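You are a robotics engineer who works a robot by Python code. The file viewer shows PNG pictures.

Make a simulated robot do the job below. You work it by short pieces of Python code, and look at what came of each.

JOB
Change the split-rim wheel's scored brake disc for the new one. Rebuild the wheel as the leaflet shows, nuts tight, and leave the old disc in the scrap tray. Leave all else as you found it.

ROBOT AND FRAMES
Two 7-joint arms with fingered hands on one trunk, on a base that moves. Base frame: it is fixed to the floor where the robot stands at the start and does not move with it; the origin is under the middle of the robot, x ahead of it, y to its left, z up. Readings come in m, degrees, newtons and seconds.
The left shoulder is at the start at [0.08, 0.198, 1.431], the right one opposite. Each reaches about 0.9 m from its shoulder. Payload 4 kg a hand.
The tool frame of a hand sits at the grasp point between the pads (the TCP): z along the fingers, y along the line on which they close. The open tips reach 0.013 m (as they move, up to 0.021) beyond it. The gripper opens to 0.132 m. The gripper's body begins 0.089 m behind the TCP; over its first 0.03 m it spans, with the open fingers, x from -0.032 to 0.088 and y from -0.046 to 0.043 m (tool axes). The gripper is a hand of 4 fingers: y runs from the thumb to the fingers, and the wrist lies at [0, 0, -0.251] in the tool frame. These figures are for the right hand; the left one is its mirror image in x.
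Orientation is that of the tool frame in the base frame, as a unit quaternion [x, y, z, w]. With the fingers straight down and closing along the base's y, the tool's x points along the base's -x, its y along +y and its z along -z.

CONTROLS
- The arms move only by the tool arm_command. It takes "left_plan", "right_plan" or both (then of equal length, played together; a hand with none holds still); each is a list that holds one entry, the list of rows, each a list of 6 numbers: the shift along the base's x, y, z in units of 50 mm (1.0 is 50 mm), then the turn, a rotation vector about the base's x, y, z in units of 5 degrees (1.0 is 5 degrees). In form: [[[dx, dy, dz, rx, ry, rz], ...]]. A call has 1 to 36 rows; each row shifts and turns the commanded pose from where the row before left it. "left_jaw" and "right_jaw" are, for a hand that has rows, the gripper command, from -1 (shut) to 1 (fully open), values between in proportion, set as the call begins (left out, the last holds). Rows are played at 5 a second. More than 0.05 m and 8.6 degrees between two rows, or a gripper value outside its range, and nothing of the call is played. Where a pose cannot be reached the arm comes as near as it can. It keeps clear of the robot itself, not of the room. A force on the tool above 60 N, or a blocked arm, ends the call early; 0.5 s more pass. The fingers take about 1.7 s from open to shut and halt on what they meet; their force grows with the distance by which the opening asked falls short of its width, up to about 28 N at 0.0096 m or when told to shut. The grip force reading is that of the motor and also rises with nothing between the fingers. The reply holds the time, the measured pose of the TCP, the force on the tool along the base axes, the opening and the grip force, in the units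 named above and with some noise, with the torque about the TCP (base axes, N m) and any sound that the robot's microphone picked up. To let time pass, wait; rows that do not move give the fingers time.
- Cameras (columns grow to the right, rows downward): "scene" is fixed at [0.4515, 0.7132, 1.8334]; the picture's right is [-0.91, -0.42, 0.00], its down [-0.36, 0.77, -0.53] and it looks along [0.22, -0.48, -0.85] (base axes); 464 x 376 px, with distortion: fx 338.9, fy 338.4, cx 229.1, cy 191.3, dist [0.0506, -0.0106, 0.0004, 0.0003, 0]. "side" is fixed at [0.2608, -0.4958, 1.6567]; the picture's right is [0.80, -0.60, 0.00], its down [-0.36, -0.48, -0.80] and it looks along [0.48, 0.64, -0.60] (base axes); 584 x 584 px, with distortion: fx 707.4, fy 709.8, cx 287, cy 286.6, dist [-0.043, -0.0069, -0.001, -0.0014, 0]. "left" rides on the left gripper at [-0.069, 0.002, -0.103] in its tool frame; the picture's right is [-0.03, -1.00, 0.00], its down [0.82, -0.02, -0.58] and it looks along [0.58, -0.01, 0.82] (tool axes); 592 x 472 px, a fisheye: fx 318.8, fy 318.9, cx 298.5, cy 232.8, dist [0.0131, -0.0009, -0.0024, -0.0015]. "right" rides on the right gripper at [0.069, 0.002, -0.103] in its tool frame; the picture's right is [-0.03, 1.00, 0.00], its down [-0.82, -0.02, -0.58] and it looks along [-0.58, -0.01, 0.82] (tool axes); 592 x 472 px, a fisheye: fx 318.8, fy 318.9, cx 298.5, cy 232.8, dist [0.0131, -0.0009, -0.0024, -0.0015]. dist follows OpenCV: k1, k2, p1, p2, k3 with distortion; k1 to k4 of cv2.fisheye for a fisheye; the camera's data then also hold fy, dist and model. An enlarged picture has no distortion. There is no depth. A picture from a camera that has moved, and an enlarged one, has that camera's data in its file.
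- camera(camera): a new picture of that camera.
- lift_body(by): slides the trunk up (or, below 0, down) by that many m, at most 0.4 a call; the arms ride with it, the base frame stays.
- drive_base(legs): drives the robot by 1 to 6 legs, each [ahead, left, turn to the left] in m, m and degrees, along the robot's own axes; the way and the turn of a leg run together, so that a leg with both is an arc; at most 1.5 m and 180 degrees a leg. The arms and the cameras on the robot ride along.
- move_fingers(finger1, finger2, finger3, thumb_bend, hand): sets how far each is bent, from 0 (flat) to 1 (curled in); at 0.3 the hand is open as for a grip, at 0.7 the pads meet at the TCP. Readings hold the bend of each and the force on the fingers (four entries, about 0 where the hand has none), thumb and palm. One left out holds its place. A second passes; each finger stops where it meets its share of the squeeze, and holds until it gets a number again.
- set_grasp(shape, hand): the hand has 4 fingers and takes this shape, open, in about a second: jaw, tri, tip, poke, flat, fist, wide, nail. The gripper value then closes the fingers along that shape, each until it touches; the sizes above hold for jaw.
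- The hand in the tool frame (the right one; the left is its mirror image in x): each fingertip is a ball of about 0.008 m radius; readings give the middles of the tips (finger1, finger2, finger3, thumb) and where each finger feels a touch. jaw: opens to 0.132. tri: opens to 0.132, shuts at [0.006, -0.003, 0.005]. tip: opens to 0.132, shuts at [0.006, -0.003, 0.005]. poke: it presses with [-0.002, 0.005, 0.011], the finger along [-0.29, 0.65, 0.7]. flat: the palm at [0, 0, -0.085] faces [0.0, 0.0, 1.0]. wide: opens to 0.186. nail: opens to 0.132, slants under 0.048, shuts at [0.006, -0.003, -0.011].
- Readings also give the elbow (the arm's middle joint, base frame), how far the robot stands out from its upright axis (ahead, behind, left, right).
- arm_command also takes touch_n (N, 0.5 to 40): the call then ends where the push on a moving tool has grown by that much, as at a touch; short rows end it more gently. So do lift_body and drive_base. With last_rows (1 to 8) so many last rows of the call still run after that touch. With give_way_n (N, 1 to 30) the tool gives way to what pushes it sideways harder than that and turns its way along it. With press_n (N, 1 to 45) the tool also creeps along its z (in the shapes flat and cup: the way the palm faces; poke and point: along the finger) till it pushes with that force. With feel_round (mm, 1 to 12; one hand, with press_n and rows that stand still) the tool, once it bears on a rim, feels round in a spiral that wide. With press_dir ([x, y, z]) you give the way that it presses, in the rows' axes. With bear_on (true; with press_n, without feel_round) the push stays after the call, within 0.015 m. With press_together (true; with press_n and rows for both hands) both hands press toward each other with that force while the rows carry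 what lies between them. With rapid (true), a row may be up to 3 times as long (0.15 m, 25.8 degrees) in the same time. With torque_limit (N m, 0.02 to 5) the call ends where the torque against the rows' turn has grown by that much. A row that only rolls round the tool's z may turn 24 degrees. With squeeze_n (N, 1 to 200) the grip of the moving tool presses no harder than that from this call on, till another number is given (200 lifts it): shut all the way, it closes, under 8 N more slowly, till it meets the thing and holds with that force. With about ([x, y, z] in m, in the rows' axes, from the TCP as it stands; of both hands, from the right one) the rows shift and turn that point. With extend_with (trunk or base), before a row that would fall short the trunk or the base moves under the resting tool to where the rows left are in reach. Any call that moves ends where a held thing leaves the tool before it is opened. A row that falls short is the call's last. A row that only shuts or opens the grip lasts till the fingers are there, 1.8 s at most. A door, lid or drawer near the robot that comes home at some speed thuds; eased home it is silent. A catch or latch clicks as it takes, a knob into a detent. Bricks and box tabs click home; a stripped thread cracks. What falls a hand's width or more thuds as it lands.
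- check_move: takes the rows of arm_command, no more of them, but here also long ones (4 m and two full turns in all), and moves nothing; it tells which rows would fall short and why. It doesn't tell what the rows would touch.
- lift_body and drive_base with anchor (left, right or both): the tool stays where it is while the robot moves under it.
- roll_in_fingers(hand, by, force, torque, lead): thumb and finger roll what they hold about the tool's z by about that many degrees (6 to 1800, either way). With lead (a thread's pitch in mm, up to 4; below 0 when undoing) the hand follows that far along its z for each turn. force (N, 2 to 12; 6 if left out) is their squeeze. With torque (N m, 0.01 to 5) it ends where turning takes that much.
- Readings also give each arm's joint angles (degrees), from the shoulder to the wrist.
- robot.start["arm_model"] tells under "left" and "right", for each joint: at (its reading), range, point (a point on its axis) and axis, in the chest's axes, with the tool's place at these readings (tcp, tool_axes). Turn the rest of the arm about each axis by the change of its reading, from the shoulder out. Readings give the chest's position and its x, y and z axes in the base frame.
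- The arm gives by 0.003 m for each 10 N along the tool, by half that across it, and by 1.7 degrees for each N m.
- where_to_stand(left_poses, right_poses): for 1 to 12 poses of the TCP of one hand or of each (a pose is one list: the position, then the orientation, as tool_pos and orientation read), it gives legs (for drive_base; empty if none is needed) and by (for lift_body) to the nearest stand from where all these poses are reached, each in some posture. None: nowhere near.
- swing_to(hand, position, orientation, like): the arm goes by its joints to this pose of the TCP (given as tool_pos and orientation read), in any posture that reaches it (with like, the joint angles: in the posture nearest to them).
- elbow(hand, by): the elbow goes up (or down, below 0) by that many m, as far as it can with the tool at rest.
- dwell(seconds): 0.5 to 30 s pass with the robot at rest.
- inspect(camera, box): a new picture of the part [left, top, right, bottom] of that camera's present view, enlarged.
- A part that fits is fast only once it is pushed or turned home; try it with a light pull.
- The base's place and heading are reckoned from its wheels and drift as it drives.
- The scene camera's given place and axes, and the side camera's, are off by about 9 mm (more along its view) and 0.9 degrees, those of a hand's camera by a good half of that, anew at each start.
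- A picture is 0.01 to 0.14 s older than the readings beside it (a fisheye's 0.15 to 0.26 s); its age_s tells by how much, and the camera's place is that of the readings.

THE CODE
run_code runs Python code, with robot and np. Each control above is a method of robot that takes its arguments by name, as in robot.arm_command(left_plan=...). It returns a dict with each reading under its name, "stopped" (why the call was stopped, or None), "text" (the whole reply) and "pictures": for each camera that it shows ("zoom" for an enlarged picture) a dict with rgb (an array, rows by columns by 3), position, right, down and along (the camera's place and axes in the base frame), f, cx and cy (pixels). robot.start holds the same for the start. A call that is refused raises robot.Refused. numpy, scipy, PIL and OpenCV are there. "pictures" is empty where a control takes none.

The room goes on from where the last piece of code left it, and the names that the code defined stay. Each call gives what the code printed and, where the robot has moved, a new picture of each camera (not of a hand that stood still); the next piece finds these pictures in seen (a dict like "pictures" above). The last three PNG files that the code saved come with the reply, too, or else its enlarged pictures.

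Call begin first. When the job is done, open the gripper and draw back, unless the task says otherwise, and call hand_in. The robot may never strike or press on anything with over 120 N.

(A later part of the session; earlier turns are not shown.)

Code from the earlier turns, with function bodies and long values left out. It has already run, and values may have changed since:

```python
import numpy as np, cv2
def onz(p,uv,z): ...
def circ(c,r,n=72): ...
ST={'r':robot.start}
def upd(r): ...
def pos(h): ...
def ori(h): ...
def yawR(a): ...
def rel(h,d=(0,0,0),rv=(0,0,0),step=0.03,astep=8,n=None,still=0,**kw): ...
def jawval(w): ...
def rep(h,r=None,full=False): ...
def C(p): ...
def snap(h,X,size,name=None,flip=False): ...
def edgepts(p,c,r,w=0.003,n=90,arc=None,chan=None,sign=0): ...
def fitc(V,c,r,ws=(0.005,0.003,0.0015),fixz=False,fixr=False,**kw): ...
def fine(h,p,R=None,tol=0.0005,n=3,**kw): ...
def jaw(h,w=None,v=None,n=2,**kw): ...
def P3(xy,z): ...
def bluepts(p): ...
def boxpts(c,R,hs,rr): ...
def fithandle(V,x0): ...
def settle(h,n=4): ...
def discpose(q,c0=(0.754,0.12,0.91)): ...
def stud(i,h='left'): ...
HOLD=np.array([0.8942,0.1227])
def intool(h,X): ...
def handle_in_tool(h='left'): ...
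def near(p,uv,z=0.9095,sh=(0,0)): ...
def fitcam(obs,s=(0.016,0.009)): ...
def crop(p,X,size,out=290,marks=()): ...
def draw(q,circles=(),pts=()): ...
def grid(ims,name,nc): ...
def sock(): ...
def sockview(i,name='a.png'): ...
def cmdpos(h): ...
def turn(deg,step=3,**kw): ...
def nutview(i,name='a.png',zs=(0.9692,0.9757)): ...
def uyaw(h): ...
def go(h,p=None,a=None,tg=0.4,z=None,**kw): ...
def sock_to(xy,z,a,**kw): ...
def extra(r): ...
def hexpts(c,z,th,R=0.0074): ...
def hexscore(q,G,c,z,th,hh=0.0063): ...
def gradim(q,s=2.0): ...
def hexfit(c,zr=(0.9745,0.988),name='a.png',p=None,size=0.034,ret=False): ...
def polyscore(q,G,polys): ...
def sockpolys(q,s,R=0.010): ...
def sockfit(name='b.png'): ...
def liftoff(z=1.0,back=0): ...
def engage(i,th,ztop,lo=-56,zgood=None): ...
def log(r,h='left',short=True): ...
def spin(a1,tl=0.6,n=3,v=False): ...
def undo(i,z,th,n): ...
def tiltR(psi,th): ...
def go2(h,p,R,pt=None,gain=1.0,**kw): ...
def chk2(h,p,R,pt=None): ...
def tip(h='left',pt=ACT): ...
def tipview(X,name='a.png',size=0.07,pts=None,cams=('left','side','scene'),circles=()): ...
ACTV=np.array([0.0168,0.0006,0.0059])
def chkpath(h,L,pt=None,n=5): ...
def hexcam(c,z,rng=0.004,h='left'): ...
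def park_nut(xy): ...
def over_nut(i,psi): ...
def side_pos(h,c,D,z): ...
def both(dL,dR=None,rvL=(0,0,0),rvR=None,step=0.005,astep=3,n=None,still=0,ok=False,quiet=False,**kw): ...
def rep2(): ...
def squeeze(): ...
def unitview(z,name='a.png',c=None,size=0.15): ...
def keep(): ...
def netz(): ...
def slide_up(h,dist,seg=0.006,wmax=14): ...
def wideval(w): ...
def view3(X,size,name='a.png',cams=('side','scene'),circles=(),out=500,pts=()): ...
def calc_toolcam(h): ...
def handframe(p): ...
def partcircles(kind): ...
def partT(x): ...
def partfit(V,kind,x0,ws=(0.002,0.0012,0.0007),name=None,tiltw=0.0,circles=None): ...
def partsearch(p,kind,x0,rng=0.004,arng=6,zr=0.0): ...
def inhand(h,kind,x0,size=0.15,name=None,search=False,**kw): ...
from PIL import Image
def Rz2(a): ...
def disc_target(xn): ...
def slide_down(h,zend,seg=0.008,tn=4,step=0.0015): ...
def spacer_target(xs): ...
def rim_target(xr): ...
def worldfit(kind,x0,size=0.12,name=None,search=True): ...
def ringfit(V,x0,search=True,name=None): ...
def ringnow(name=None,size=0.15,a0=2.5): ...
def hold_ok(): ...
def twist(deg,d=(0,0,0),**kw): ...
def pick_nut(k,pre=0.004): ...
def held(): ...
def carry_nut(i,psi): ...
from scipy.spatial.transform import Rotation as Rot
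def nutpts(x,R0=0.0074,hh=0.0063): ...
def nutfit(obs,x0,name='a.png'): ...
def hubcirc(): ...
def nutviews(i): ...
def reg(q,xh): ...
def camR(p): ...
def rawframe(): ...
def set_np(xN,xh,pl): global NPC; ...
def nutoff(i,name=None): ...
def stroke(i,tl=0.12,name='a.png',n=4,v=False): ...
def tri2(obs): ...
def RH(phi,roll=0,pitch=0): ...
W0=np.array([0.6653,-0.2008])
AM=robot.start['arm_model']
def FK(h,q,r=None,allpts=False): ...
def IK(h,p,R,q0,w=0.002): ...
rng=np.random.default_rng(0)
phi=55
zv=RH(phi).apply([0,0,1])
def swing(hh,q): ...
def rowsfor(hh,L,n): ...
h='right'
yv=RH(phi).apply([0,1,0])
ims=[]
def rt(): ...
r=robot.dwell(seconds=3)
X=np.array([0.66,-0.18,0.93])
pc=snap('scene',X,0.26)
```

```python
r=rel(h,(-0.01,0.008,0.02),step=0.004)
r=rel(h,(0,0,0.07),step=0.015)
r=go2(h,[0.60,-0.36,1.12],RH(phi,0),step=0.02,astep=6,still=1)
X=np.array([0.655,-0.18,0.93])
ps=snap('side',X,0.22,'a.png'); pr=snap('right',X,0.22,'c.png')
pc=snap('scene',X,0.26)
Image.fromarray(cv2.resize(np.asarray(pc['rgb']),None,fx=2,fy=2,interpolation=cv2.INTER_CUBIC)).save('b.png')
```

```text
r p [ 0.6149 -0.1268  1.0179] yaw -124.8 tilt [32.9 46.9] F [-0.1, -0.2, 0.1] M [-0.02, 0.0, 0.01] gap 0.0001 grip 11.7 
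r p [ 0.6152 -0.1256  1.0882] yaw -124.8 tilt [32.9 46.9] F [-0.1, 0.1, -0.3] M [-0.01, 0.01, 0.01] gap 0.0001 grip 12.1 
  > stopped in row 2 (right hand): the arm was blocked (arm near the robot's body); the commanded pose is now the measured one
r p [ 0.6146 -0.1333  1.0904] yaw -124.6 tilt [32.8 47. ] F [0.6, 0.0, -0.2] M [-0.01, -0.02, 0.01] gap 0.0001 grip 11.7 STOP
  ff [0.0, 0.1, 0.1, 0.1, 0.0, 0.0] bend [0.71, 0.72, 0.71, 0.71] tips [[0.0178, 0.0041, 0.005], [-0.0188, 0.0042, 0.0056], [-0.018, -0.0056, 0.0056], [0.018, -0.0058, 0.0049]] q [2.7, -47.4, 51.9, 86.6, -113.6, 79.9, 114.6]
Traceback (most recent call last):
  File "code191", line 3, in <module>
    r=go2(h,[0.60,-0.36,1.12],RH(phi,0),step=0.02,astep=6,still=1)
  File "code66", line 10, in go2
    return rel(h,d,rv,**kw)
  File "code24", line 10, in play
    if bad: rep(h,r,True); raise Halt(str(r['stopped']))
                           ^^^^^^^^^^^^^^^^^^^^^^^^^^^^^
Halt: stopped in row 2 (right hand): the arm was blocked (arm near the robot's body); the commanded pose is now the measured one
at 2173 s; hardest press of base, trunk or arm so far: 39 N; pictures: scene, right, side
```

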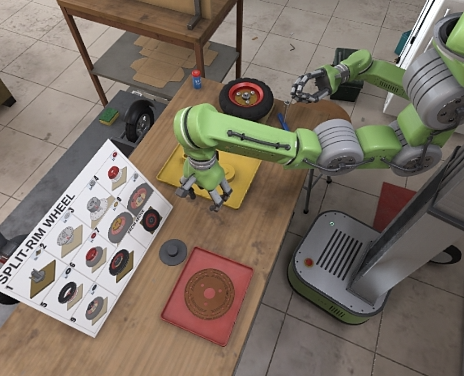

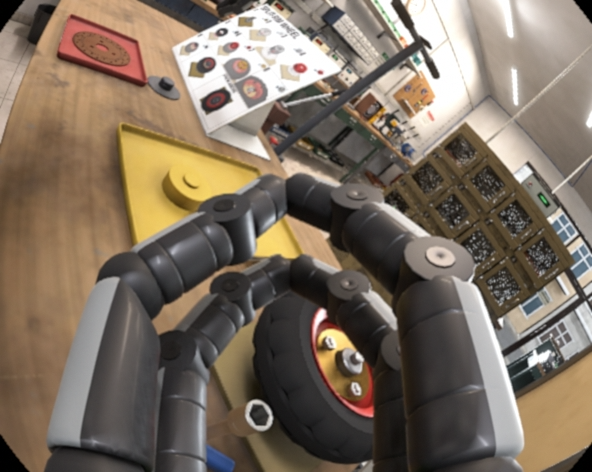

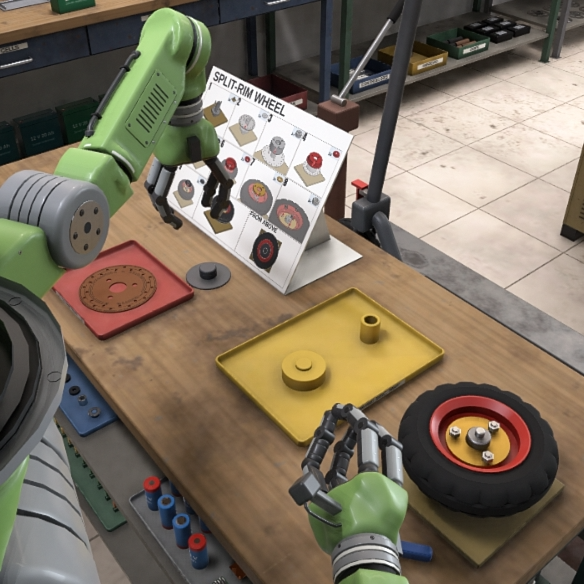

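```python
print('\n'.join(l for l in ST['r']['text'].split('\n') if 'press' in l or 'stop' in l or 'elbow' in l))
for P in ([0.66,-0.16,1.09],[0.68,-0.25,1.10],[0.66,-0.36,1.12]):
    q,e=IK('right',np.array(P),ori(h),np.array(ST['r']['right_joint angles']),w=0.02); print(P,q.round(0),FK('right',q,allpts=True)[2][3].round(3),chk2(h,P,ori(h)))
r=rel(h,(0.045,-0.03,0),step=0.008); rep(h,r,True)
r=rel(h,(0.02,-0.09,0.01),step=0.012); rep(h,r,True)
r=go2(h,[0.66,-0.38,1.12],RH(phi,0),step=0.02,astep=6,still=1); rep(h,r,True)
print('\n'.join(l for l in ST['r']['text'].split('\n') if 'press' in l or 'stop' in l or 'elbow' in l))
X=np.array([0.655,-0.18,0.93])
ps=snap('side',X,0.22,'a.png'); pr=snap('right',X,0.22,'c.png')
pc=snap('scene',X,0.26)
Image.fromarray(cv2.resize(np.asarray(pc['rgb']),None,fx=2,fy=2,interpolation=cv2.INTER_CUBIC)).save('b.png')
```

```text
left_elbow: [0.4469, 0.1799, 1.2516]
right_elbow: [0.1698, -0.2706, 1.1239]
hardest press of base, trunk or arm so far: 39 N
stops so far: 2
stopped in row 2 (right hand): the arm was blocked (arm near the robot's body); the commanded pose is now the measured one
[0.66, -0.16, 1.09] [   6.  -37.   51.   78. -116.   84.  115.] [ 0.221 -0.281  1.113] every row is in reach
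[0.68, -0.25, 1.1] [  20.  -25.   49.   71. -123.  103.  109.] [ 0.27  -0.302  1.11 ] every row is in reach
[0.66, -0.36, 1.12] [  36.  -13.   45.   66. -133.  126.  100.] [ 0.302 -0.346  1.114] every row is in reach
r p [ 0.6597 -0.1609  1.0885] yaw -124.4 tilt [32.8 47. ] F [0.5, -0.1, 0.2] M [-0.01, 0.01, 0.01] gap 0.0001 grip 12.1 
r p [ 0.6597 -0.1609  1.0885] yaw -124.4 tilt [32.8 47. ] F [0.5, -0.1, 0.2] M [-0.01, 0.01, 0.01] gap 0.0001 grip 12.1 
  ff [0.0, 0.1, 0.0, 0.0, 0.0, 0.0] bend [0.71, 0.72, 0.71, 0.71] tips [[0.0178, 0.0041, 0.005], [-0.0188, 0.0042, 0.0056], [-0.018, -0.0056, 0.0056], [0.018, -0.0058, 0.0049]] q [6.6, -37.2, 52.0, 76.7, -115.4, 84.9, 113.1]
r p [ 0.6795 -0.2525  1.1002] yaw -124.6 tilt [32.8 47. ] F [-0.1, -0.4, 0.2] M [0.0, -0.01, 0.03] gap 0.0001 grip 11.8 
r p [ 0.6795 -0.2525  1.1002] yaw -124.6 tilt [32.8 47. ] F [-0.1, -0.4, 0.2] M [0.0, -0.01, 0.03] gap 0.0001 grip 11.8 
  ff [0.1, 0.1, 0.1, 0.1, 0.0, 0.0] bend [0.71, 0.72, 0.71, 0.71] tips [[0.0178, 0.0041, 0.005], [-0.0188, 0.0042, 0.0056], [-0.018, -0.0056, 0.0056], [0.018, -0.0058, 0.0049]] q [20.6, -25.9, 50.9, 67.8, -122.8, 103.3, 106.5]
r p [ 0.6602 -0.3798  1.1199] yaw -125.0 tilt [32.9 46.9] F [-0.2, 0.4, 1.0] M [-0.02, -0.04, 0.0] gap 0.0001 grip 11.5 
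r p [ 0.6602 -0.3798  1.1199] yaw -125.0 tilt [32.9 46.9] F [-0.2, 0.4, 1.0] M [-0.02, -0.04, 0.0] gap 0.0001 grip 11.5 
  ff [0.1, 0.0, 0.1, 0.1, 0.0, 0.1] bend [0.71, 0.72, 0.71, 0.71] tips [[0.0178, 0.0041, 0.005], [-0.0188, 0.0042, 0.0056], [-0.018, -0.0056, 0.0056], [0.018, -0.0058, 0.0049]] q [37.8, -13.5, 52.6, 53.9, -135.5, 128.7, 136.7]
left_elbow: [0.4501, 0.1798, 1.2542]
right_elbow: [0.3086, -0.3589, 1.1395]
hardest press of base, trunk or arm so far: 39 N
stops so far: 2
at 2179 s; hardest press of base, trunk or arm so far: 39 N; pictures: scene, right, side, a.png, c.png, b.png
```

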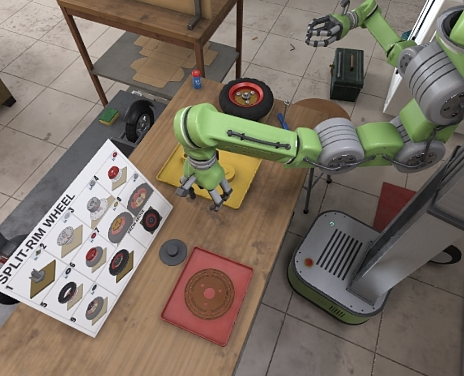

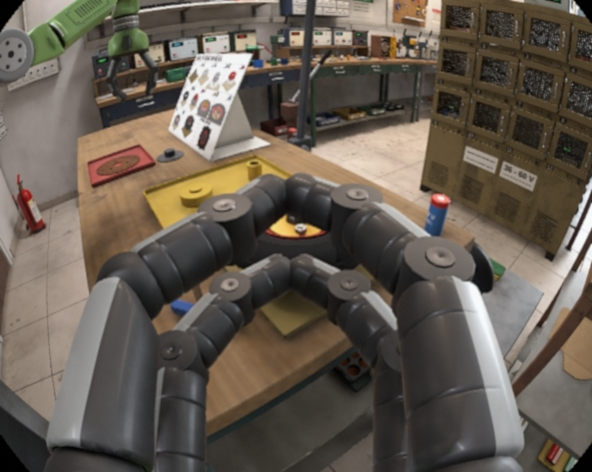

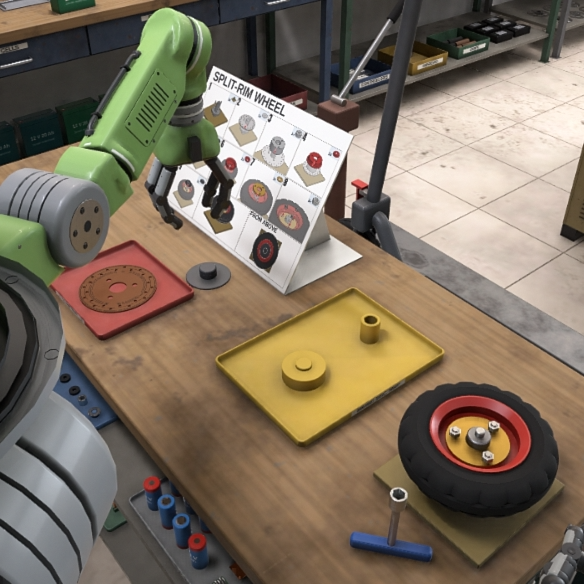

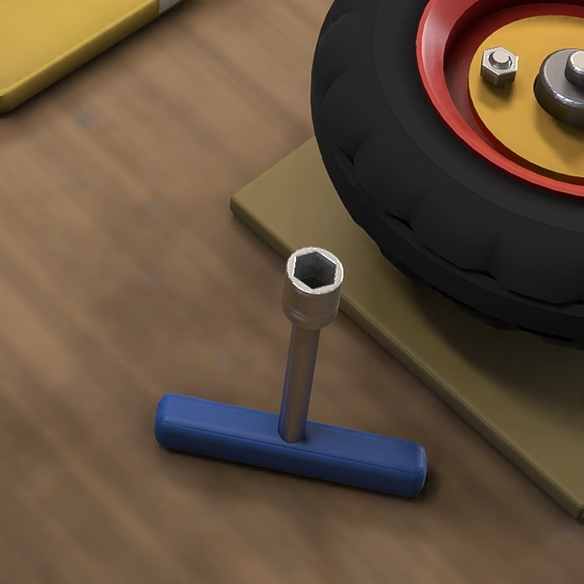

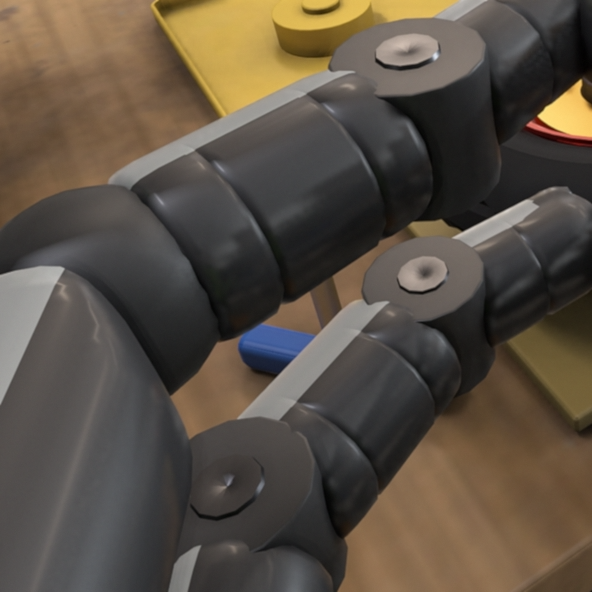

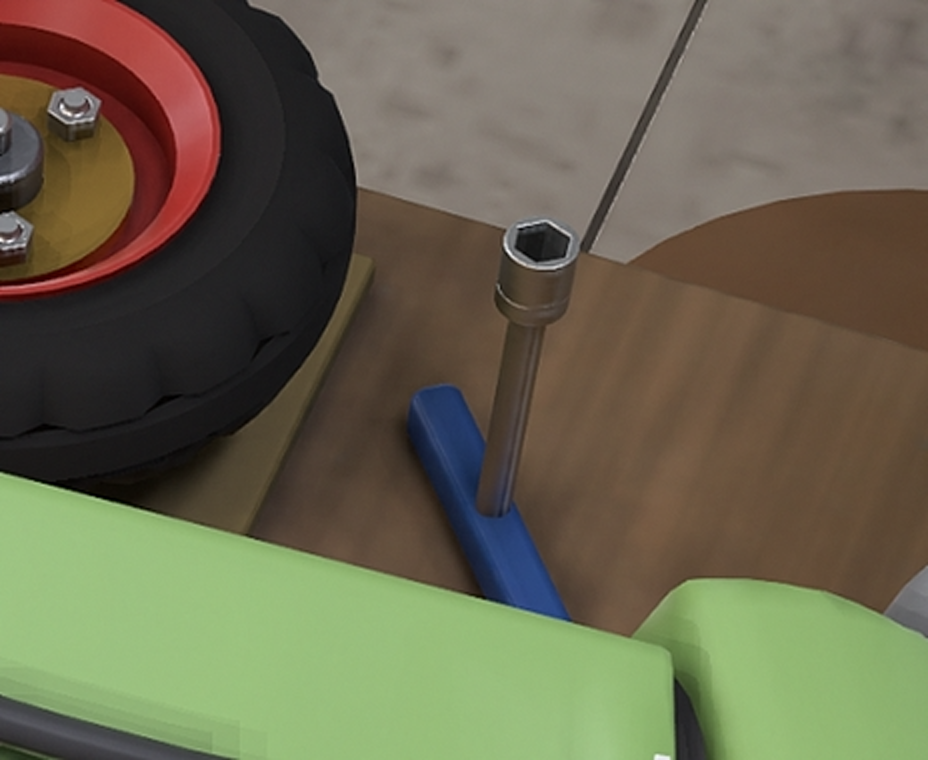

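```python
WS,e=tri2([(ps,(315,270)),(pc,(541/2,243/2))]); print('socket top',WS,e)
WB,e=tri2([(ps,(292,436)),(pc,(495/2,508/2))]); print('shaft base',WB,e)
E=onz(ps,[(166,402),(423,453)],0.8987); print(E); aW=np.degrees(np.arctan2(*(E[1]-E[0])[1::-1])); print('handle heading',aW)
r=go2('right',[0.70,-0.52,1.12],RH(35,0),step=0.02,astep=6,still=1,jaw=jawval(0.06)); rep('right',r,True); print(r['right_elbow'])
h='left'
W1=(WS[:2]+WB[:2])/2; psi=aW+90; dv=-np.array([np.cos(np.radians(psi)),np.sin(np.radians(psi)),0])
def arc(th):
    t=np.radians(th); return P3(W1,0.8807)+dv*(0.007-0.007*np.cos(t)+0.108*np.sin(t)+0.002*t)+np.array([0,0,0.007*np.sin(t)+0.108*np.cos(t)+0.002*np.sin(t)])
L=[(P3((0.70,0.0),1.06),tiltR(psi,5)),(P3(W1,1.03),tiltR(psi,3)),(arc(0),tiltR(psi,3))]+[(arc(t),tiltR(psi,min(3+t*0.8,22))) for t in (20,40,60,85)]
print(chkpath(h,L,ACTV,n=4))
q=np.array(ST['r']['left_joint angles'])
for p,R in L:
    q,e=IK(h,p-R.apply(ACTV),R,q,w=0.02); print(p.round(3),q.round(0),round(e,2),FK(h,q,allpts=True)[2][3].round(3))
rg=np.array(AM['left']['range']); print(rg.tolist())
def RHL(phi,sg):
    f=np.radians(phi); z=np.array([np.cos(f),np.sin(f),0]); y=np.array([0,0,-sg*1.0]); return Rot.from_matrix(np.stack([np.cross(y,z),y,z],1))
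for ph in (0,-25,-45):
  for sg in (1,-1):
    sols=[]
    for k in range(8):
        q,e=IK('left',P3(HOLD,0.992),RHL(ph,sg),rng.uniform(rg[:,0],rg[:,1]))
        if e<1 and not any(abs(q[5]-s[5])<8 for s in sols): sols.append(q)
    print(ph,sg,[s.round(0).tolist() for s in sols])
```

```text
socket top [ 0.6539 -0.1822  0.9953] [array([-0.8,  0.5]), array([-0.4, -0.4])]
shaft base [ 0.6534 -0.1835  0.8972] [array([-0.3,  0.2]), array([-0.2, -0.2])]
[[ 0.625  -0.1456  0.8987]
 [ 0.6863 -0.218   0.8987]]
handle heading -49.74913726442102
r p [ 0.6991 -0.5202  1.1195] yaw -144.9 tilt [46.9 32.9] F [1.1, 0.2, 0.2] M [0.0, -0.02, 0.02] gap 0.0605 grip 0.1 
r p [ 0.6991 -0.5202  1.1195] yaw -144.9 tilt [46.9 32.9] F [1.1, 0.2, 0.2] M [0.0, -0.02, 0.02] gap 0.0605 grip 0.1 
  ff [0.1, 0.1, 0.0, 0.0, 0.1, 0.1] bend [0.52, 0.52, 0.52, 0.51] tips [[0.0178, 0.0377, 0.0058], [-0.0182, 0.037, 0.0052], [-0.0181, -0.0376, 0.005], [0.0176, -0.0382, 0.0049]] q [46.6, -0.9, 48.3, 42.6, -126.5, 111.7, 143.7]
[0.3246, -0.4098, 1.1601]
every row is in reach
[0.7  0.   1.06] [ -6. -20.  85.  52. 114. 150. -98.] 0.01 [0.417 0.073 1.215]
[ 0.654 -0.183  1.03 ] [-30.  -5.  67.  51. 116. 148. -72.] 0.01 [0.429 0.006 1.199]
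[ 0.654 -0.183  0.989] [-30.  -4.  59.  55. 123. 140. -66.] 0.0 [0.425 0.009 1.178]
[ 0.625 -0.207  0.985] [-44.  -6.  59.  55. 107. 139. -56.] 0.0 [ 0.394 -0.009  1.174]
[ 0.598 -0.23   0.969] [-50.  -4.  56.  54. 105. 138. -49.] 0.0 [ 0.383 -0.02   1.168]
[ 0.578 -0.247  0.942] [-53.  -2.  50.  53. 108. 134. -42.] 0.0 [ 0.378 -0.027  1.16 ]
[ 0.564 -0.258  0.899] [-55.   2.  42.  52. 114. 127. -33.] 0.0 [ 0.374 -0.032  1.148]
[[-107.0, 107.0], [-66.0, 124.0], [-26.0, 95.0], [2.0, 147.0], [-164.0, 164.0], [-164.0, 164.0], [-172.0, 172.0]]
0 1 [[13.0, 11.0, -21.0, 92.0, 161.0, -11.0, 24.0], [13.0, -13.0, 29.0, 61.0, -19.0, 16.0, -169.0]]
0 -1 [[13.0, 2.0, -5.0, 84.0, -25.0, 11.0, 19.0]]
-25 1 [[30.0, -8.0, 44.0, 35.0, 124.0, -56.0, 78.0], [30.0, 5.0, 6.0, 67.0, -93.0, 53.0, -120.0]]
-25 -1 [[30.0, -3.0, 25.0, 53.0, -90.0, 54.0, 56.0], [30.0, 5.0, 6.0, 67.0, 115.0, -53.0, -92.0]]
-45 1 [[36.0, 25.0, -2.0, 49.0, -109.0, 86.0, -134.0]]
-45 -1 [[36.0, 17.0, 26.0, 22.0, -107.0, 87.0, 39.0], [36.0, 20.0, 11.0, 39.0, 122.0, -86.0, -86.0]]
at 2181 s; hardest press of base, trunk or arm so far: 39 N; pictures: scene, right, side
```

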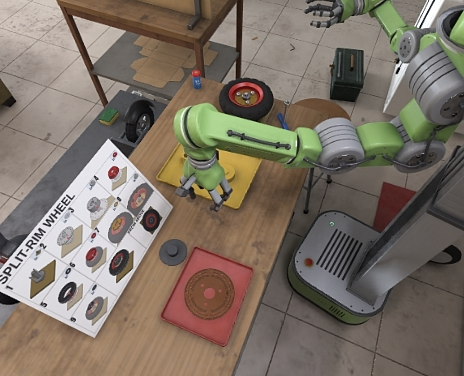

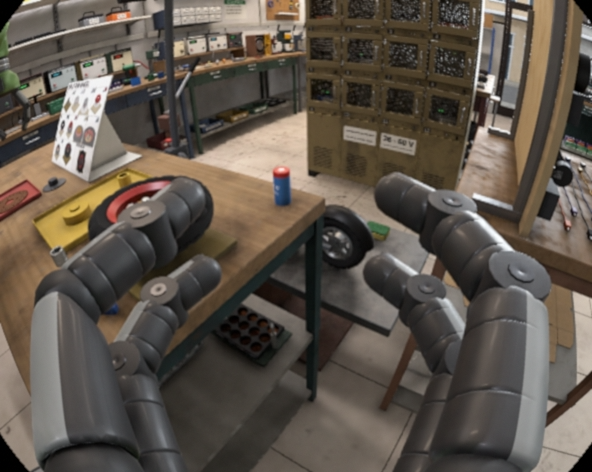

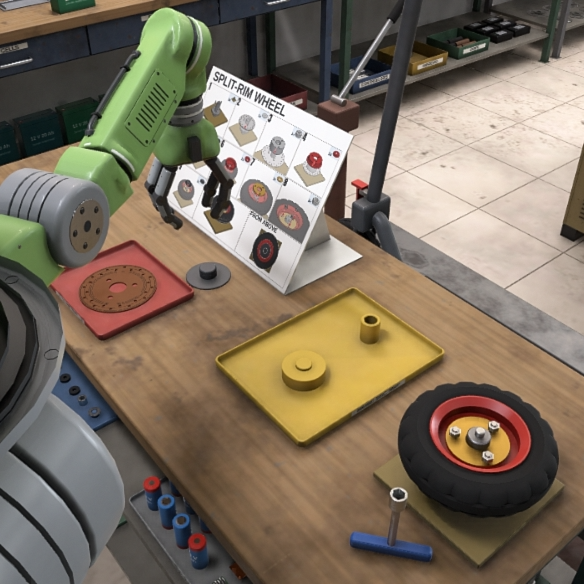

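```python
Hc=P3(W1,0.890)+dv*0.018; print('handle centre when flat',Hc)
def RP(head,pitch,sg):
    # hand pitched from straight down (0) to level (90) toward 'head'; shaft on tool +y (sg=1) or -y
    return yawR(0*head)*Rot.identity() if False else Rot.from_euler('z',head,degrees=True)*Rot.from_euler('y',-pitch,degrees=True)*yawR(90*sg)
for sg in (1,-1):
    print('sg',sg,'shaft dir at pick',RP(psi,0,sg).apply([0,sg,0]).round(2),'at end',RP(25,90,sg).apply([0,sg,0]).round(2),RP(25,90,sg).apply([0,0,1]).round(2))
    L=[(Hc+[0,0,0.1],RP(psi,0,sg)),(Hc+[0,0,0.005],RP(psi,0,sg)),(np.array([0.64,-0.11,0.92]),RP(psi,5,sg)),(np.array([0.70,-0.01,0.99]),RP(30,35,sg)),(np.array([0.78,0.06,1.03]),RP(27,65,sg)),(np.array([0.85,0.10,1.045]),RP(25,90,sg)),(P3(HOLD,1.045),RP(25,90,sg)),(P3(HOLD,0.992),RP(25,90,sg)),(np.array([0.83,0.093,0.992]),RP(25,90,sg))]
    q=np.array([-30,-4,59,55,123,140,-66+90*sg+0.]); pp,RR=L[0]
    for p,R in L:
        for s in np.linspace(0.25,1,4):
            Rs=Rot.from_rotvec((R*RR.inv()).as_rotvec()*s)*RR; q,e=IK(h,pp+(p-pp)*s,Rs,q,w=0.02)
        pp,RR=p,R
        P=FK(h,q,allpts=True)[2]; print('  ',p.round(3),q.round(0),round(e,2),'elbow',P[3].round(2),'wrist',P[5].round(2))
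    print(chkpath(h,[(np.array([0.70,0.0,1.06]),yawR(60 if sg>0 else 0))]+L,n=3))
```

```text
handle centre when flat [ 0.6399 -0.1945  0.89  ]
sg 1 shaft dir at pick [-0.76 -0.65  0.  ] at end [-0.  0. -1.] [ 0.91  0.42 -0.  ]
   [ 0.64  -0.194  0.99 ] [-32.  -5.  58.  56. 125. 141.  27.] 0.0 elbow [0.42 0.01 1.17] wrist [ 0.64 -0.19  1.24]
   [ 0.64  -0.194  0.895] [-32.  -1.  41.  57. 138. 121.  41.] 0.0 elbow [0.41 0.01 1.14] wrist [ 0.64 -0.19  1.15]
   [ 0.64 -0.11  0.92] [-26. -17.  52.  67. 130. 128.  30.] 0.0 elbow [0.38 0.06 1.14] wrist [ 0.62 -0.12  1.17]
   [ 0.7  -0.01  0.99] [-25. -31.  57.  82. 112. 112.  23.] 0.0 elbow [0.33 0.09 1.13] wrist [ 0.58 -0.08  1.2 ]
   [0.78 0.06 1.03] [-19. -30.  46.  85. 103.  77.  42.] 0.0 elbow [0.31 0.1  1.11] wrist [ 0.58 -0.04  1.14]
   [0.85  0.1   1.045] [ -9. -16.  28.  76.  74.  52.  80.] 0.01 elbow [0.34 0.09 1.09] wrist [ 0.62 -0.01  1.05]
   [0.894 0.123 1.045] [-4. -8. 26. 69. 75. 45. 83.] 0.0 elbow [0.37 0.09 1.1 ] wrist [0.67 0.02 1.05]
   [0.894 0.123 0.992] [-4. -2. 17. 62. 63. 47. 97.] 0.0 elbow [0.38 0.08 1.09] wrist [0.67 0.02 0.99]
   [0.83  0.093 0.992] [-12. -13.  20.  71.  65.  56.  90.] 0.0 elbow [0.33 0.09 1.09] wrist [ 0.6  -0.01  0.99]
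every row is in reach
sg -1 shaft dir at pick [-0.76 -0.65  0.  ] at end [-0. -0. -1.] [ 0.91  0.42 -0.  ]
   [ 0.64  -0.194  0.99 ] [ -32.   -5.   58.   56.  125.  141. -153.] 0.0 elbow [0.42 0.01 1.17] wrist [ 0.64 -0.19  1.24]
   [ 0.64  -0.194  0.895] [ -32.   -1.   41.   57.  138.  121. -139.] 0.0 elbow [0.41 0.01 1.14] wrist [ 0.64 -0.19  1.15]
   [ 0.64 -0.11  0.92] [ -26.  -17.   52.   67.  130.  128. -150.] 0.0 elbow [0.38 0.06 1.14] wrist [ 0.62 -0.12  1.17]
   [ 0.7  -0.01  0.99] [ -25.  -31.   57.   82.  112.  112. -157.] 0.0 elbow [0.33 0.09 1.13] wrist [ 0.58 -0.08  1.2 ]
   [0.78 0.06 1.03] [ -19.  -30.   46.   85.  103.   77. -138.] 0.0 elbow [0.31 0.1  1.11] wrist [ 0.58 -0.04  1.14]
   [0.85  0.1   1.045] [  -9.  -16.   28.   76.   74.   52. -100.] 0.01 elbow [0.34 0.09 1.09] wrist [ 0.62 -0.01  1.05]
   [0.894 0.123 1.045] [ -4.  -8.  26.  69.  75.  45. -97.] 0.0 elbow [0.37 0.09 1.1 ] wrist [0.67 0.02 1.05]
   [0.894 0.123 0.992] [ -4.  -2.  17.  62.  63.  47. -83.] 0.0 elbow [0.38 0.08 1.09] wrist [0.67 0.02 0.99]
   [0.83  0.093 0.992] [-12. -13.  20.  71.  65.  56. -90.] 0.0 elbow [0.33 0.09 1.09] wrist [ 0.6  -0.01  0.99]
every row is in reach
at 2181 s; hardest press of base, trunk or arm so far: 39 N; pictures: scene, side
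```

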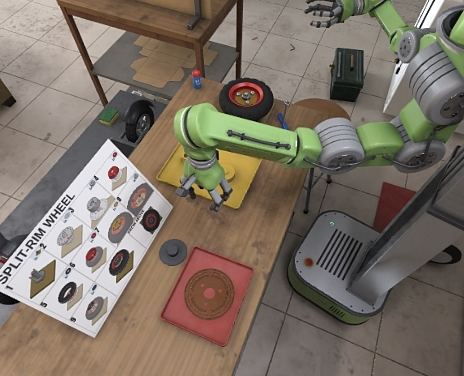

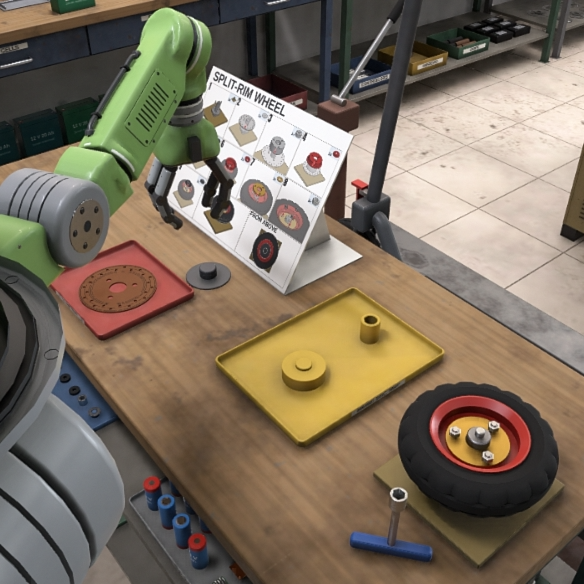

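```python
r=go2(h,P3((0.72,0.05),1.07),tiltR(psi,3),ACTV,step=0.02,astep=6,jaw=jawval(0.034),quiet=True)
r=go2(h,P3(W1,1.04),tiltR(psi,3),ACTV,step=0.015,quiet=True)
r=go2(h,P3(W1,1.012),tiltR(psi,3),ACTV,step=0.006,still=3)
def sockcam(c0,z):
    X=P3(c0,z); p=snap(h,X,0.07); q=crop(p,X,0.06,450); G=gradim(q,2); g=np.arange(-0.005,0.0051,0.0004)
    s,dx,dy=max((polyscore(q,G,[circ(P3(c0+[dx,dy],z),0.0098,40)]),dx,dy) for dx in g for dy in g)
    c=c0+[dx,dy]; ST['im']=draw(q,[(P3(c,z),0.0098)],[P3(tip(h,ACTV),z)]); print('socket',c,'minus tips mm',((c-tip(h,ACTV)[:2])*1000).round(1)); return c
c=sockcam(W1,0.996); im=[ST['im']]
e=c-tip(h,ACTV)[:2]
r=rel(h,(e[0]*0.8,e[1]*0.8,0.987-tip(h,ACTV)[2]),step=0.004,still=3,touch_n=2)
c=sockcam(c,0.996); im.append(ST['im']); grid(im,'b.png',2)
tipview(P3(W1,0.987),'a.png',size=0.09,pts=[tip(h,ACTV)])
```

```text
l p [ 0.6672 -0.1734  1.0199] yaw 40.1 tilt [2.1 2. ] F [-0.3, 0.1, -0.1] M [0.01, -0.01, 0.0] gap 0.0328 grip 0.0 
socket [ 0.6539 -0.1798] minus tips mm [-0.3  3.7]
l p [ 0.6665 -0.1705  0.9937] yaw 40.1 tilt [2.1 2. ] F [0.2, -1.1, -0.3] M [-0.04, 0.01, 0.0] gap 0.0328 grip 0.1 
socket [ 0.6533 -0.1804] minus tips mm [-0.2  0.2]
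at 2193 s; hardest press of base, trunk or arm so far: 39 N; pictures: scene, right, left, side, b.png, a.png
```

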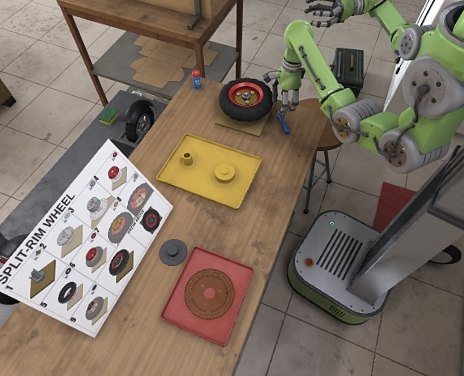

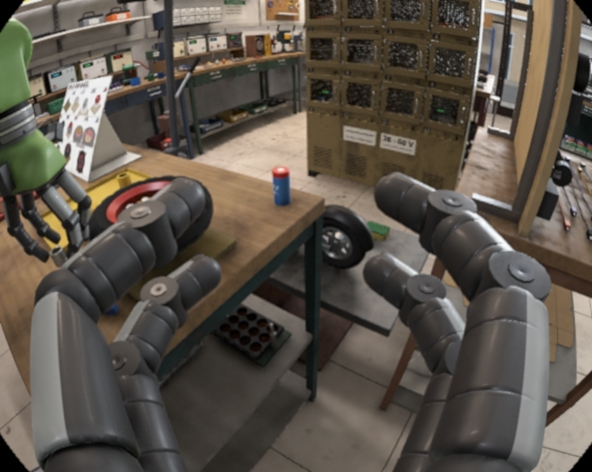

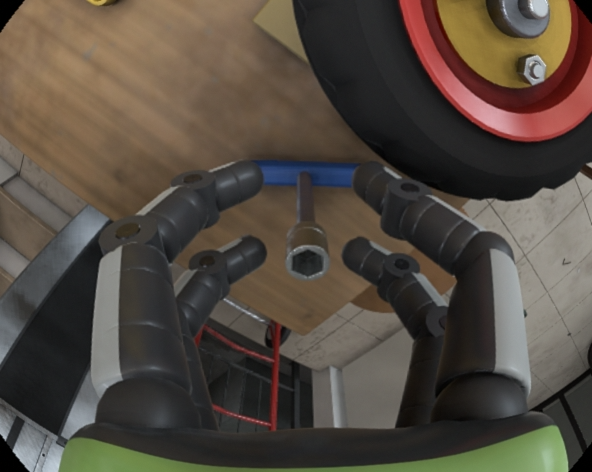

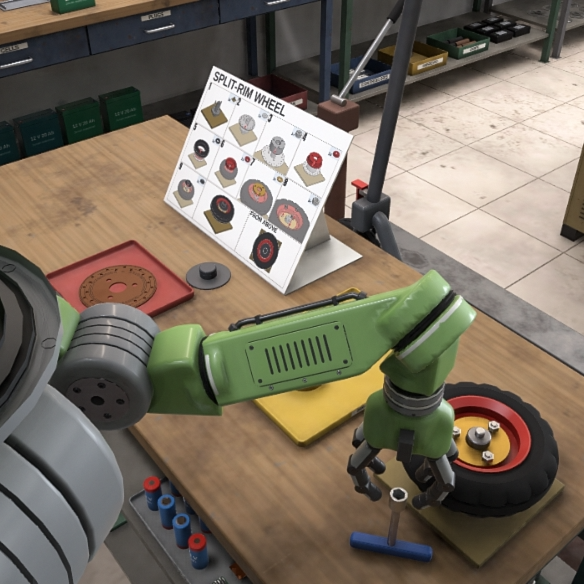

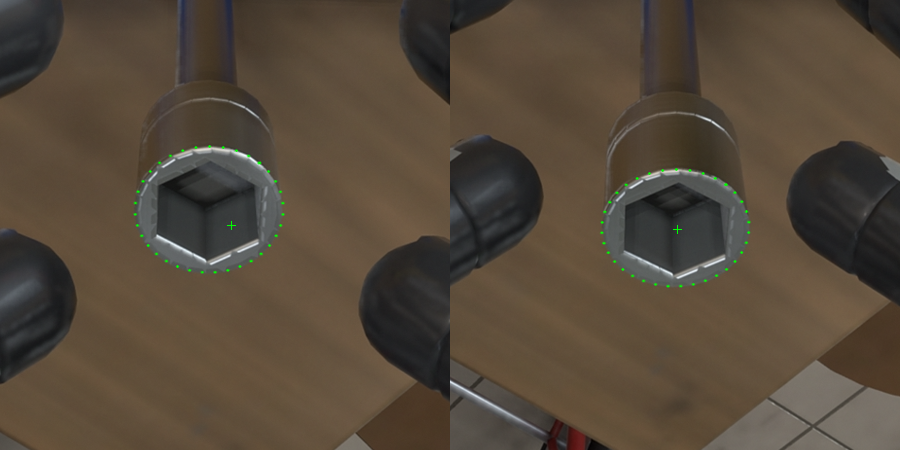

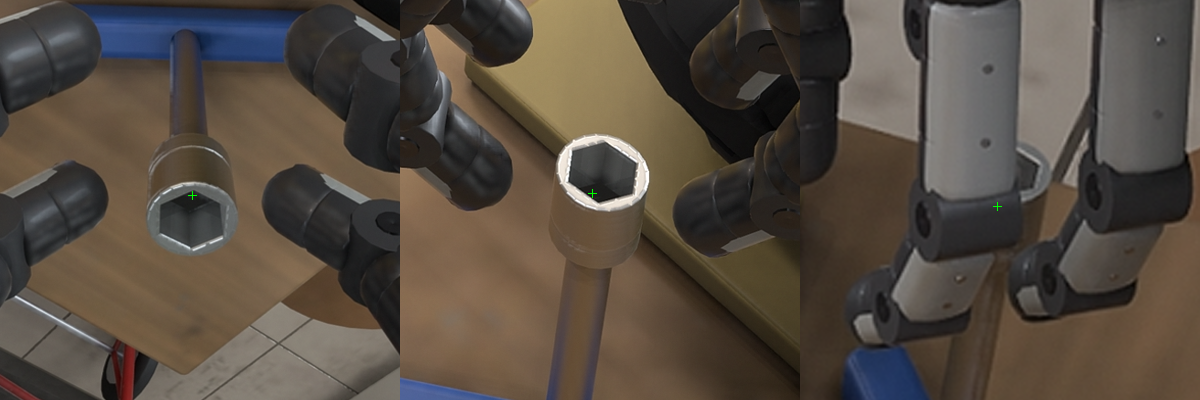

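```python
r=jaw(h,v=-1,n=6,squeeze_n=4); rep(h,r,True); print(r.get('left_touch'))
T0=cmdpos(h)+ori(h).apply(ACTV); Lr=T0[2]-0.8807
def arc2(th):
    t=np.radians(th); return P3(T0,0.8807)+dv*(0.007-0.007*np.cos(t)+(Lr-0.002)*np.sin(t)+0.002*t)+np.array([0,0,0.002+0.007*np.sin(t)+(Lr-0.002)*np.cos(t)-0.0007*min(1,th/10)])
for th in range(8,49,8):
    r=go2(h,arc2(th),tiltR(psi,min(3+th*0.8,22)),ACTV,step=0.004,astep=2.5,quiet=True); print(th,r['left_wrist_force'],r['left_finger forces'])
r=rel(h,(0,0,0),still=1)
tipview(P3(W1+dv[:2]*0.05,0.925),'a.png',size=0.17,pts=[],cams=('left','side','scene'))
```

```text
l p [ 0.6666 -0.1706  0.9935] yaw 40.1 tilt [2.1 2. ] F [0.1, 0.8, -0.7] M [-0.01, -0.01, 0.01] gap 0.0022 grip 4.0 
l p [ 0.6666 -0.1706  0.9935] yaw 40.1 tilt [2.1 2. ] F [0.1, 0.8, -0.7] M [-0.01, -0.01, 0.01] gap 0.0022 grip 4.0 
  ff [0.1, 3.4, 3.7, 0.0, 0.0, 0.1] bend [0.7, 0.66, 0.65, 0.7] tips [[-0.0182, 0.0084, 0.005], [0.0185, 0.015, 0.0049], [0.0181, -0.0161, 0.0047], [-0.019, -0.0037, 0.0053]] q [-29.0, -5.1, 58.3, 55.8, 123.7, 139.0, -65.1]
[None, [0.0174, 0.0088, 0.0046], [0.0183, -0.0097, 0.0047], None]
8 [-0.9, -0.7, 1.3] [0.1, 3.8, 4.0, 0.0, 0.0, 0.1]
16 [0.0, 0.3, 1.7] [0.1, 4.0, 4.0, 0.1, 0.0, 0.0]
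24 [-1.3, 0.4, 2.4] [0.1, 4.4, 3.9, 0.0, 0.1, 0.0]
32 [-2.1, -0.8, 1.7] [0.0, 4.4, 3.8, 0.0, 0.0, 0.1]
40 [-0.1, -1.1, -0.5] [0.0, 3.9, 4.1, 0.0, 0.1, 0.0]
48 [0.0, -0.4, 0.6] [0.0, 3.8, 3.9, 0.0, 0.0, 0.1]
l p [ 0.6025 -0.2236  0.9679] yaw 40.3 tilt [16.5 13.9] F [-0.1, 0.0, 1.5] M [-0.02, 0.01, 0.0] gap 0.0021 grip 3.6
at 2203 s; hardest press of base, trunk or arm so far: 39 N; pictures: scene, left, side, a.png
```

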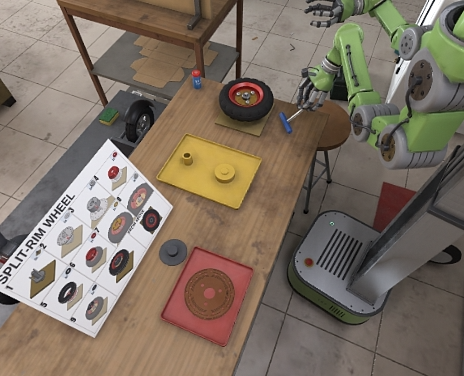

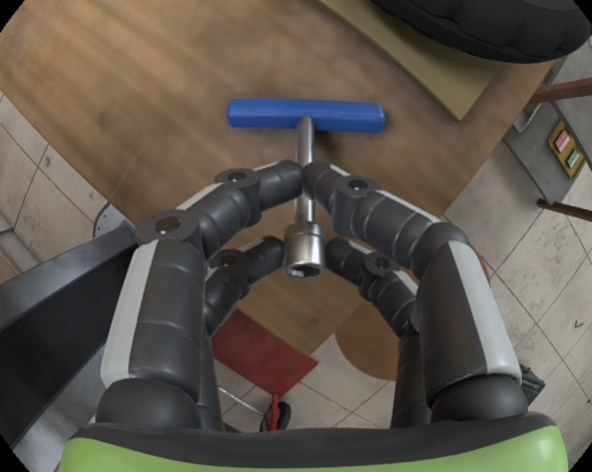

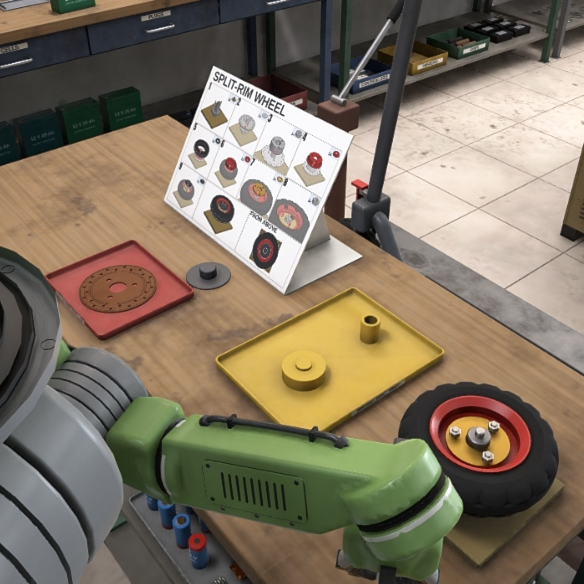

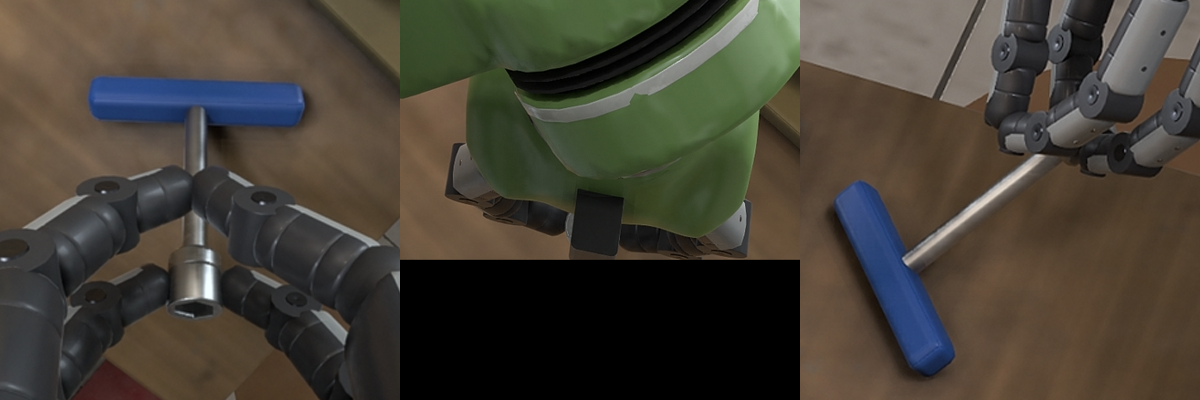

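```python
for th in (56,64,72,78,84):
    r=go2(h,arc2(th),tiltR(psi,22+max(0,th-56)*0.2),ACTV,step=0.004,astep=2.5,quiet=True); print(th,r['left_wrist_force'],r['left_finger forces'],tip(h,ACTV))
r=rel(h,(0,0,-0.012),step=0.001,touch_n=1.5); print(tip(h,ACTV))
r=jaw(h,0.036,n=5); rep(h,r,True)
r=rel(h,(0,0,0.02),step=0.004)
r=go2(h,P3((0.62,-0.2),1.0),tiltR(psi,10),ACTV,step=0.015,astep=5,quiet=True)
r=go(h,[0.64,-0.19,0.98],130,step=0.015,still=2)
X=np.array([0.615,-0.21,0.89]); pl=snap(h,X,0.2,'a.png')
```

```text
56 [0.8, 0.9, -0.3] [0.0, 3.8, 3.7, 0.0, 0.0, 0.0] [ 0.5856 -0.2392  0.9458]
64 [-0.7, 0.7, -0.2] [0.1, 3.8, 3.5, 0.0, 0.0, 0.0] [ 0.5794 -0.2428  0.9336]
72 [1.0, -0.5, -0.1] [0.1, 3.8, 3.6, 0.1, 0.0, 0.0] [ 0.5724 -0.2474  0.9205]
78 [0.4, 0.9, 0.0] [0.0, 3.7, 3.7, 0.0, 0.0, 0.0] [ 0.5703 -0.2501  0.9096]
84 [0.0, 0.3, 0.2] [0.1, 3.7, 3.7, 0.0, 0.1, 0.0] [ 0.5683 -0.2513  0.8987]
l p [ 0.5783 -0.2463  0.904 ] yaw 40.5 tilt [20.  17.1] F [-1.1, 0.3, -0.1] M [0.01, 0.01, 0.01] gap 0.0021 grip 4.5 STOP
[ 0.5686 -0.2538  0.891 ]
l p [ 0.5772 -0.2443  0.9038] yaw 40.5 tilt [19.9 17.2] F [-1.4, -0.3, 2.3] M [0.02, 0.05, 0.0] gap 0.0359 grip 0.0 
l p [ 0.5772 -0.2443  0.9038] yaw 40.5 tilt [19.9 17.2] F [-1.4, -0.3, 2.3] M [0.02, 0.05, 0.0] gap 0.0359 grip 0.0 
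  ff [0.0, 2.3, 0.0, 0.0, 0.0, 0.0] bend [0.59, 0.58, 0.59, 0.59] tips [[-0.0183, 0.0257, 0.0048], [0.0181, 0.0271, 0.0065], [0.0181, -0.0256, 0.0051], [-0.0184, -0.0262, 0.0053]] q [-57.2, 3.1, 38.7, 51.0, 109.8, 124.9, -29.3]
l p [ 0.5778 -0.2461  0.9253] yaw 40.4 tilt [20.1 17. ] F [0.7, -0.2, 0.0] M [-0.01, 0.0, -0.04] gap 0.0357 grip 0.1 
l p [ 0.64   -0.1895  0.9806] yaw 130.3 tilt [-0.2  0.2] F [-0.1, 0.4, 0.3] M [-0.01, 0.01, 0.0] gap 0.0357 grip 0.2
at 2220 s; hardest press of base, trunk or arm so far: 39 N; pictures: scene, left, side, a.png
```

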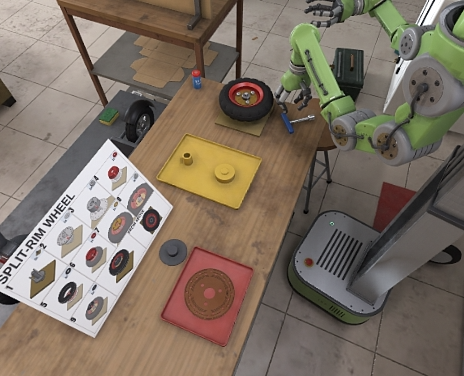

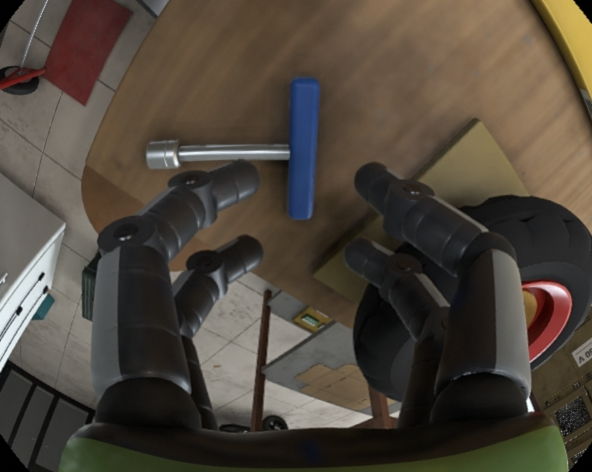

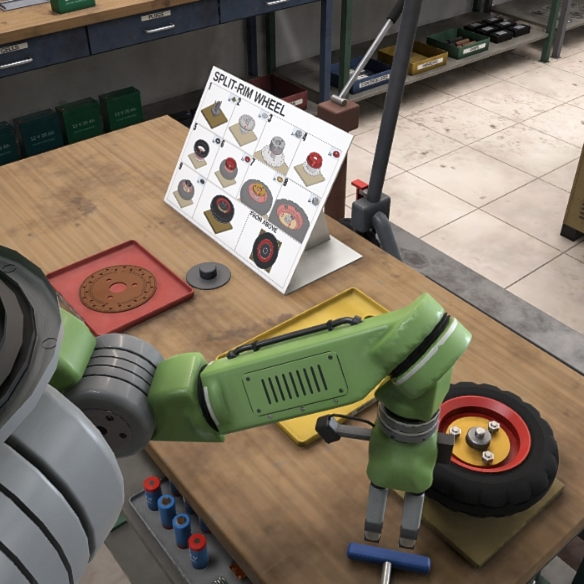

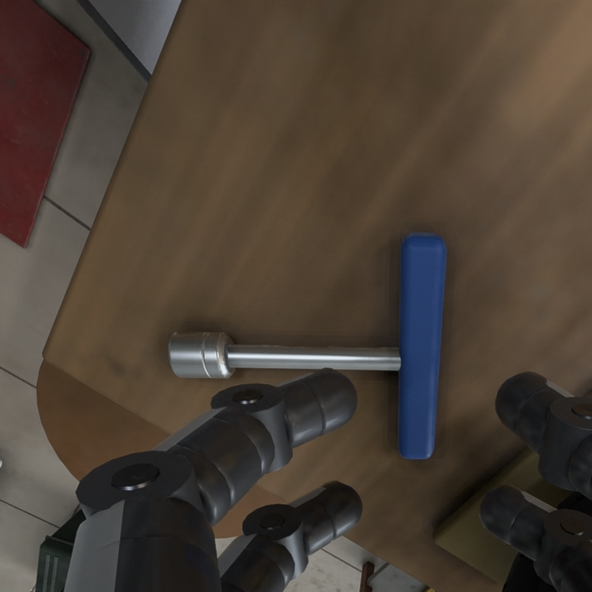

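```python
Ps=onz(pl,[(400,359),(232,356)],0.8900); Ph=onz(pl,[(424,250),(417,445)],0.8915); print(Ps,Ph)
ds=(Ps[1]-Ps[0])[:2]; ds/=np.linalg.norm(ds); a_s=np.degrees(np.arctan2(ds[1],ds[0]))%360; dh=(Ph[0]-Ph[1])[:2]; a_h=np.degrees(np.arctan2(dh[1],dh[0])); print('shaft',a_s,'handle',a_h)
t_=np.linalg.solve(np.c_[dh,ds],(Ps[0]-Ph[1])[:2]); Hc=Ph[1][:2]+dh*t_[0]; print(Hc)
aG=(a_s-90+a_h)/2
r=go(h,P3(Hc,0.93),aG,step=0.01,still=2,jaw=jawval(0.032))
r=go(h,P3(Hc,0.908),aG,step=0.004,still=2,touch_n=2)
X=P3(Hc,0.89); ims=[]
for c,sz in (('left',0.16),('scene',0.25)):
    ims.append(draw(crop(snap(c,X,sz),X,0.13,600),[],[P3(pos(h),0.8897)]))
grid(ims,'a.png',2)
```

```text
[[ 0.6339 -0.1959  0.89  ]
 [ 0.5771 -0.2438  0.89  ]] [[ 0.6123 -0.1561  0.8915]
 [ 0.6683 -0.2235  0.8915]]
shaft 220.12611529361413 handle 129.70689325240107
[ 0.6406 -0.1902]
l p [ 0.6409 -0.1898  0.9296] yaw 129.6 tilt [-0.2 -0.2] F [-0.8, -0.2, 0.8] M [0.04, 0.03, 0.02] gap 0.0316 grip 0.1 
l p [ 0.6414 -0.1894  0.9071] yaw 130.2 tilt [-0.   0.3] F [-0.1, -0.5, -0.3] M [-0.02, -0.01, 0.02] gap 0.0316 grip 0.1
at 2223 s; hardest press of base, trunk or arm so far: 39 N; pictures: scene, left, side, a.png
```

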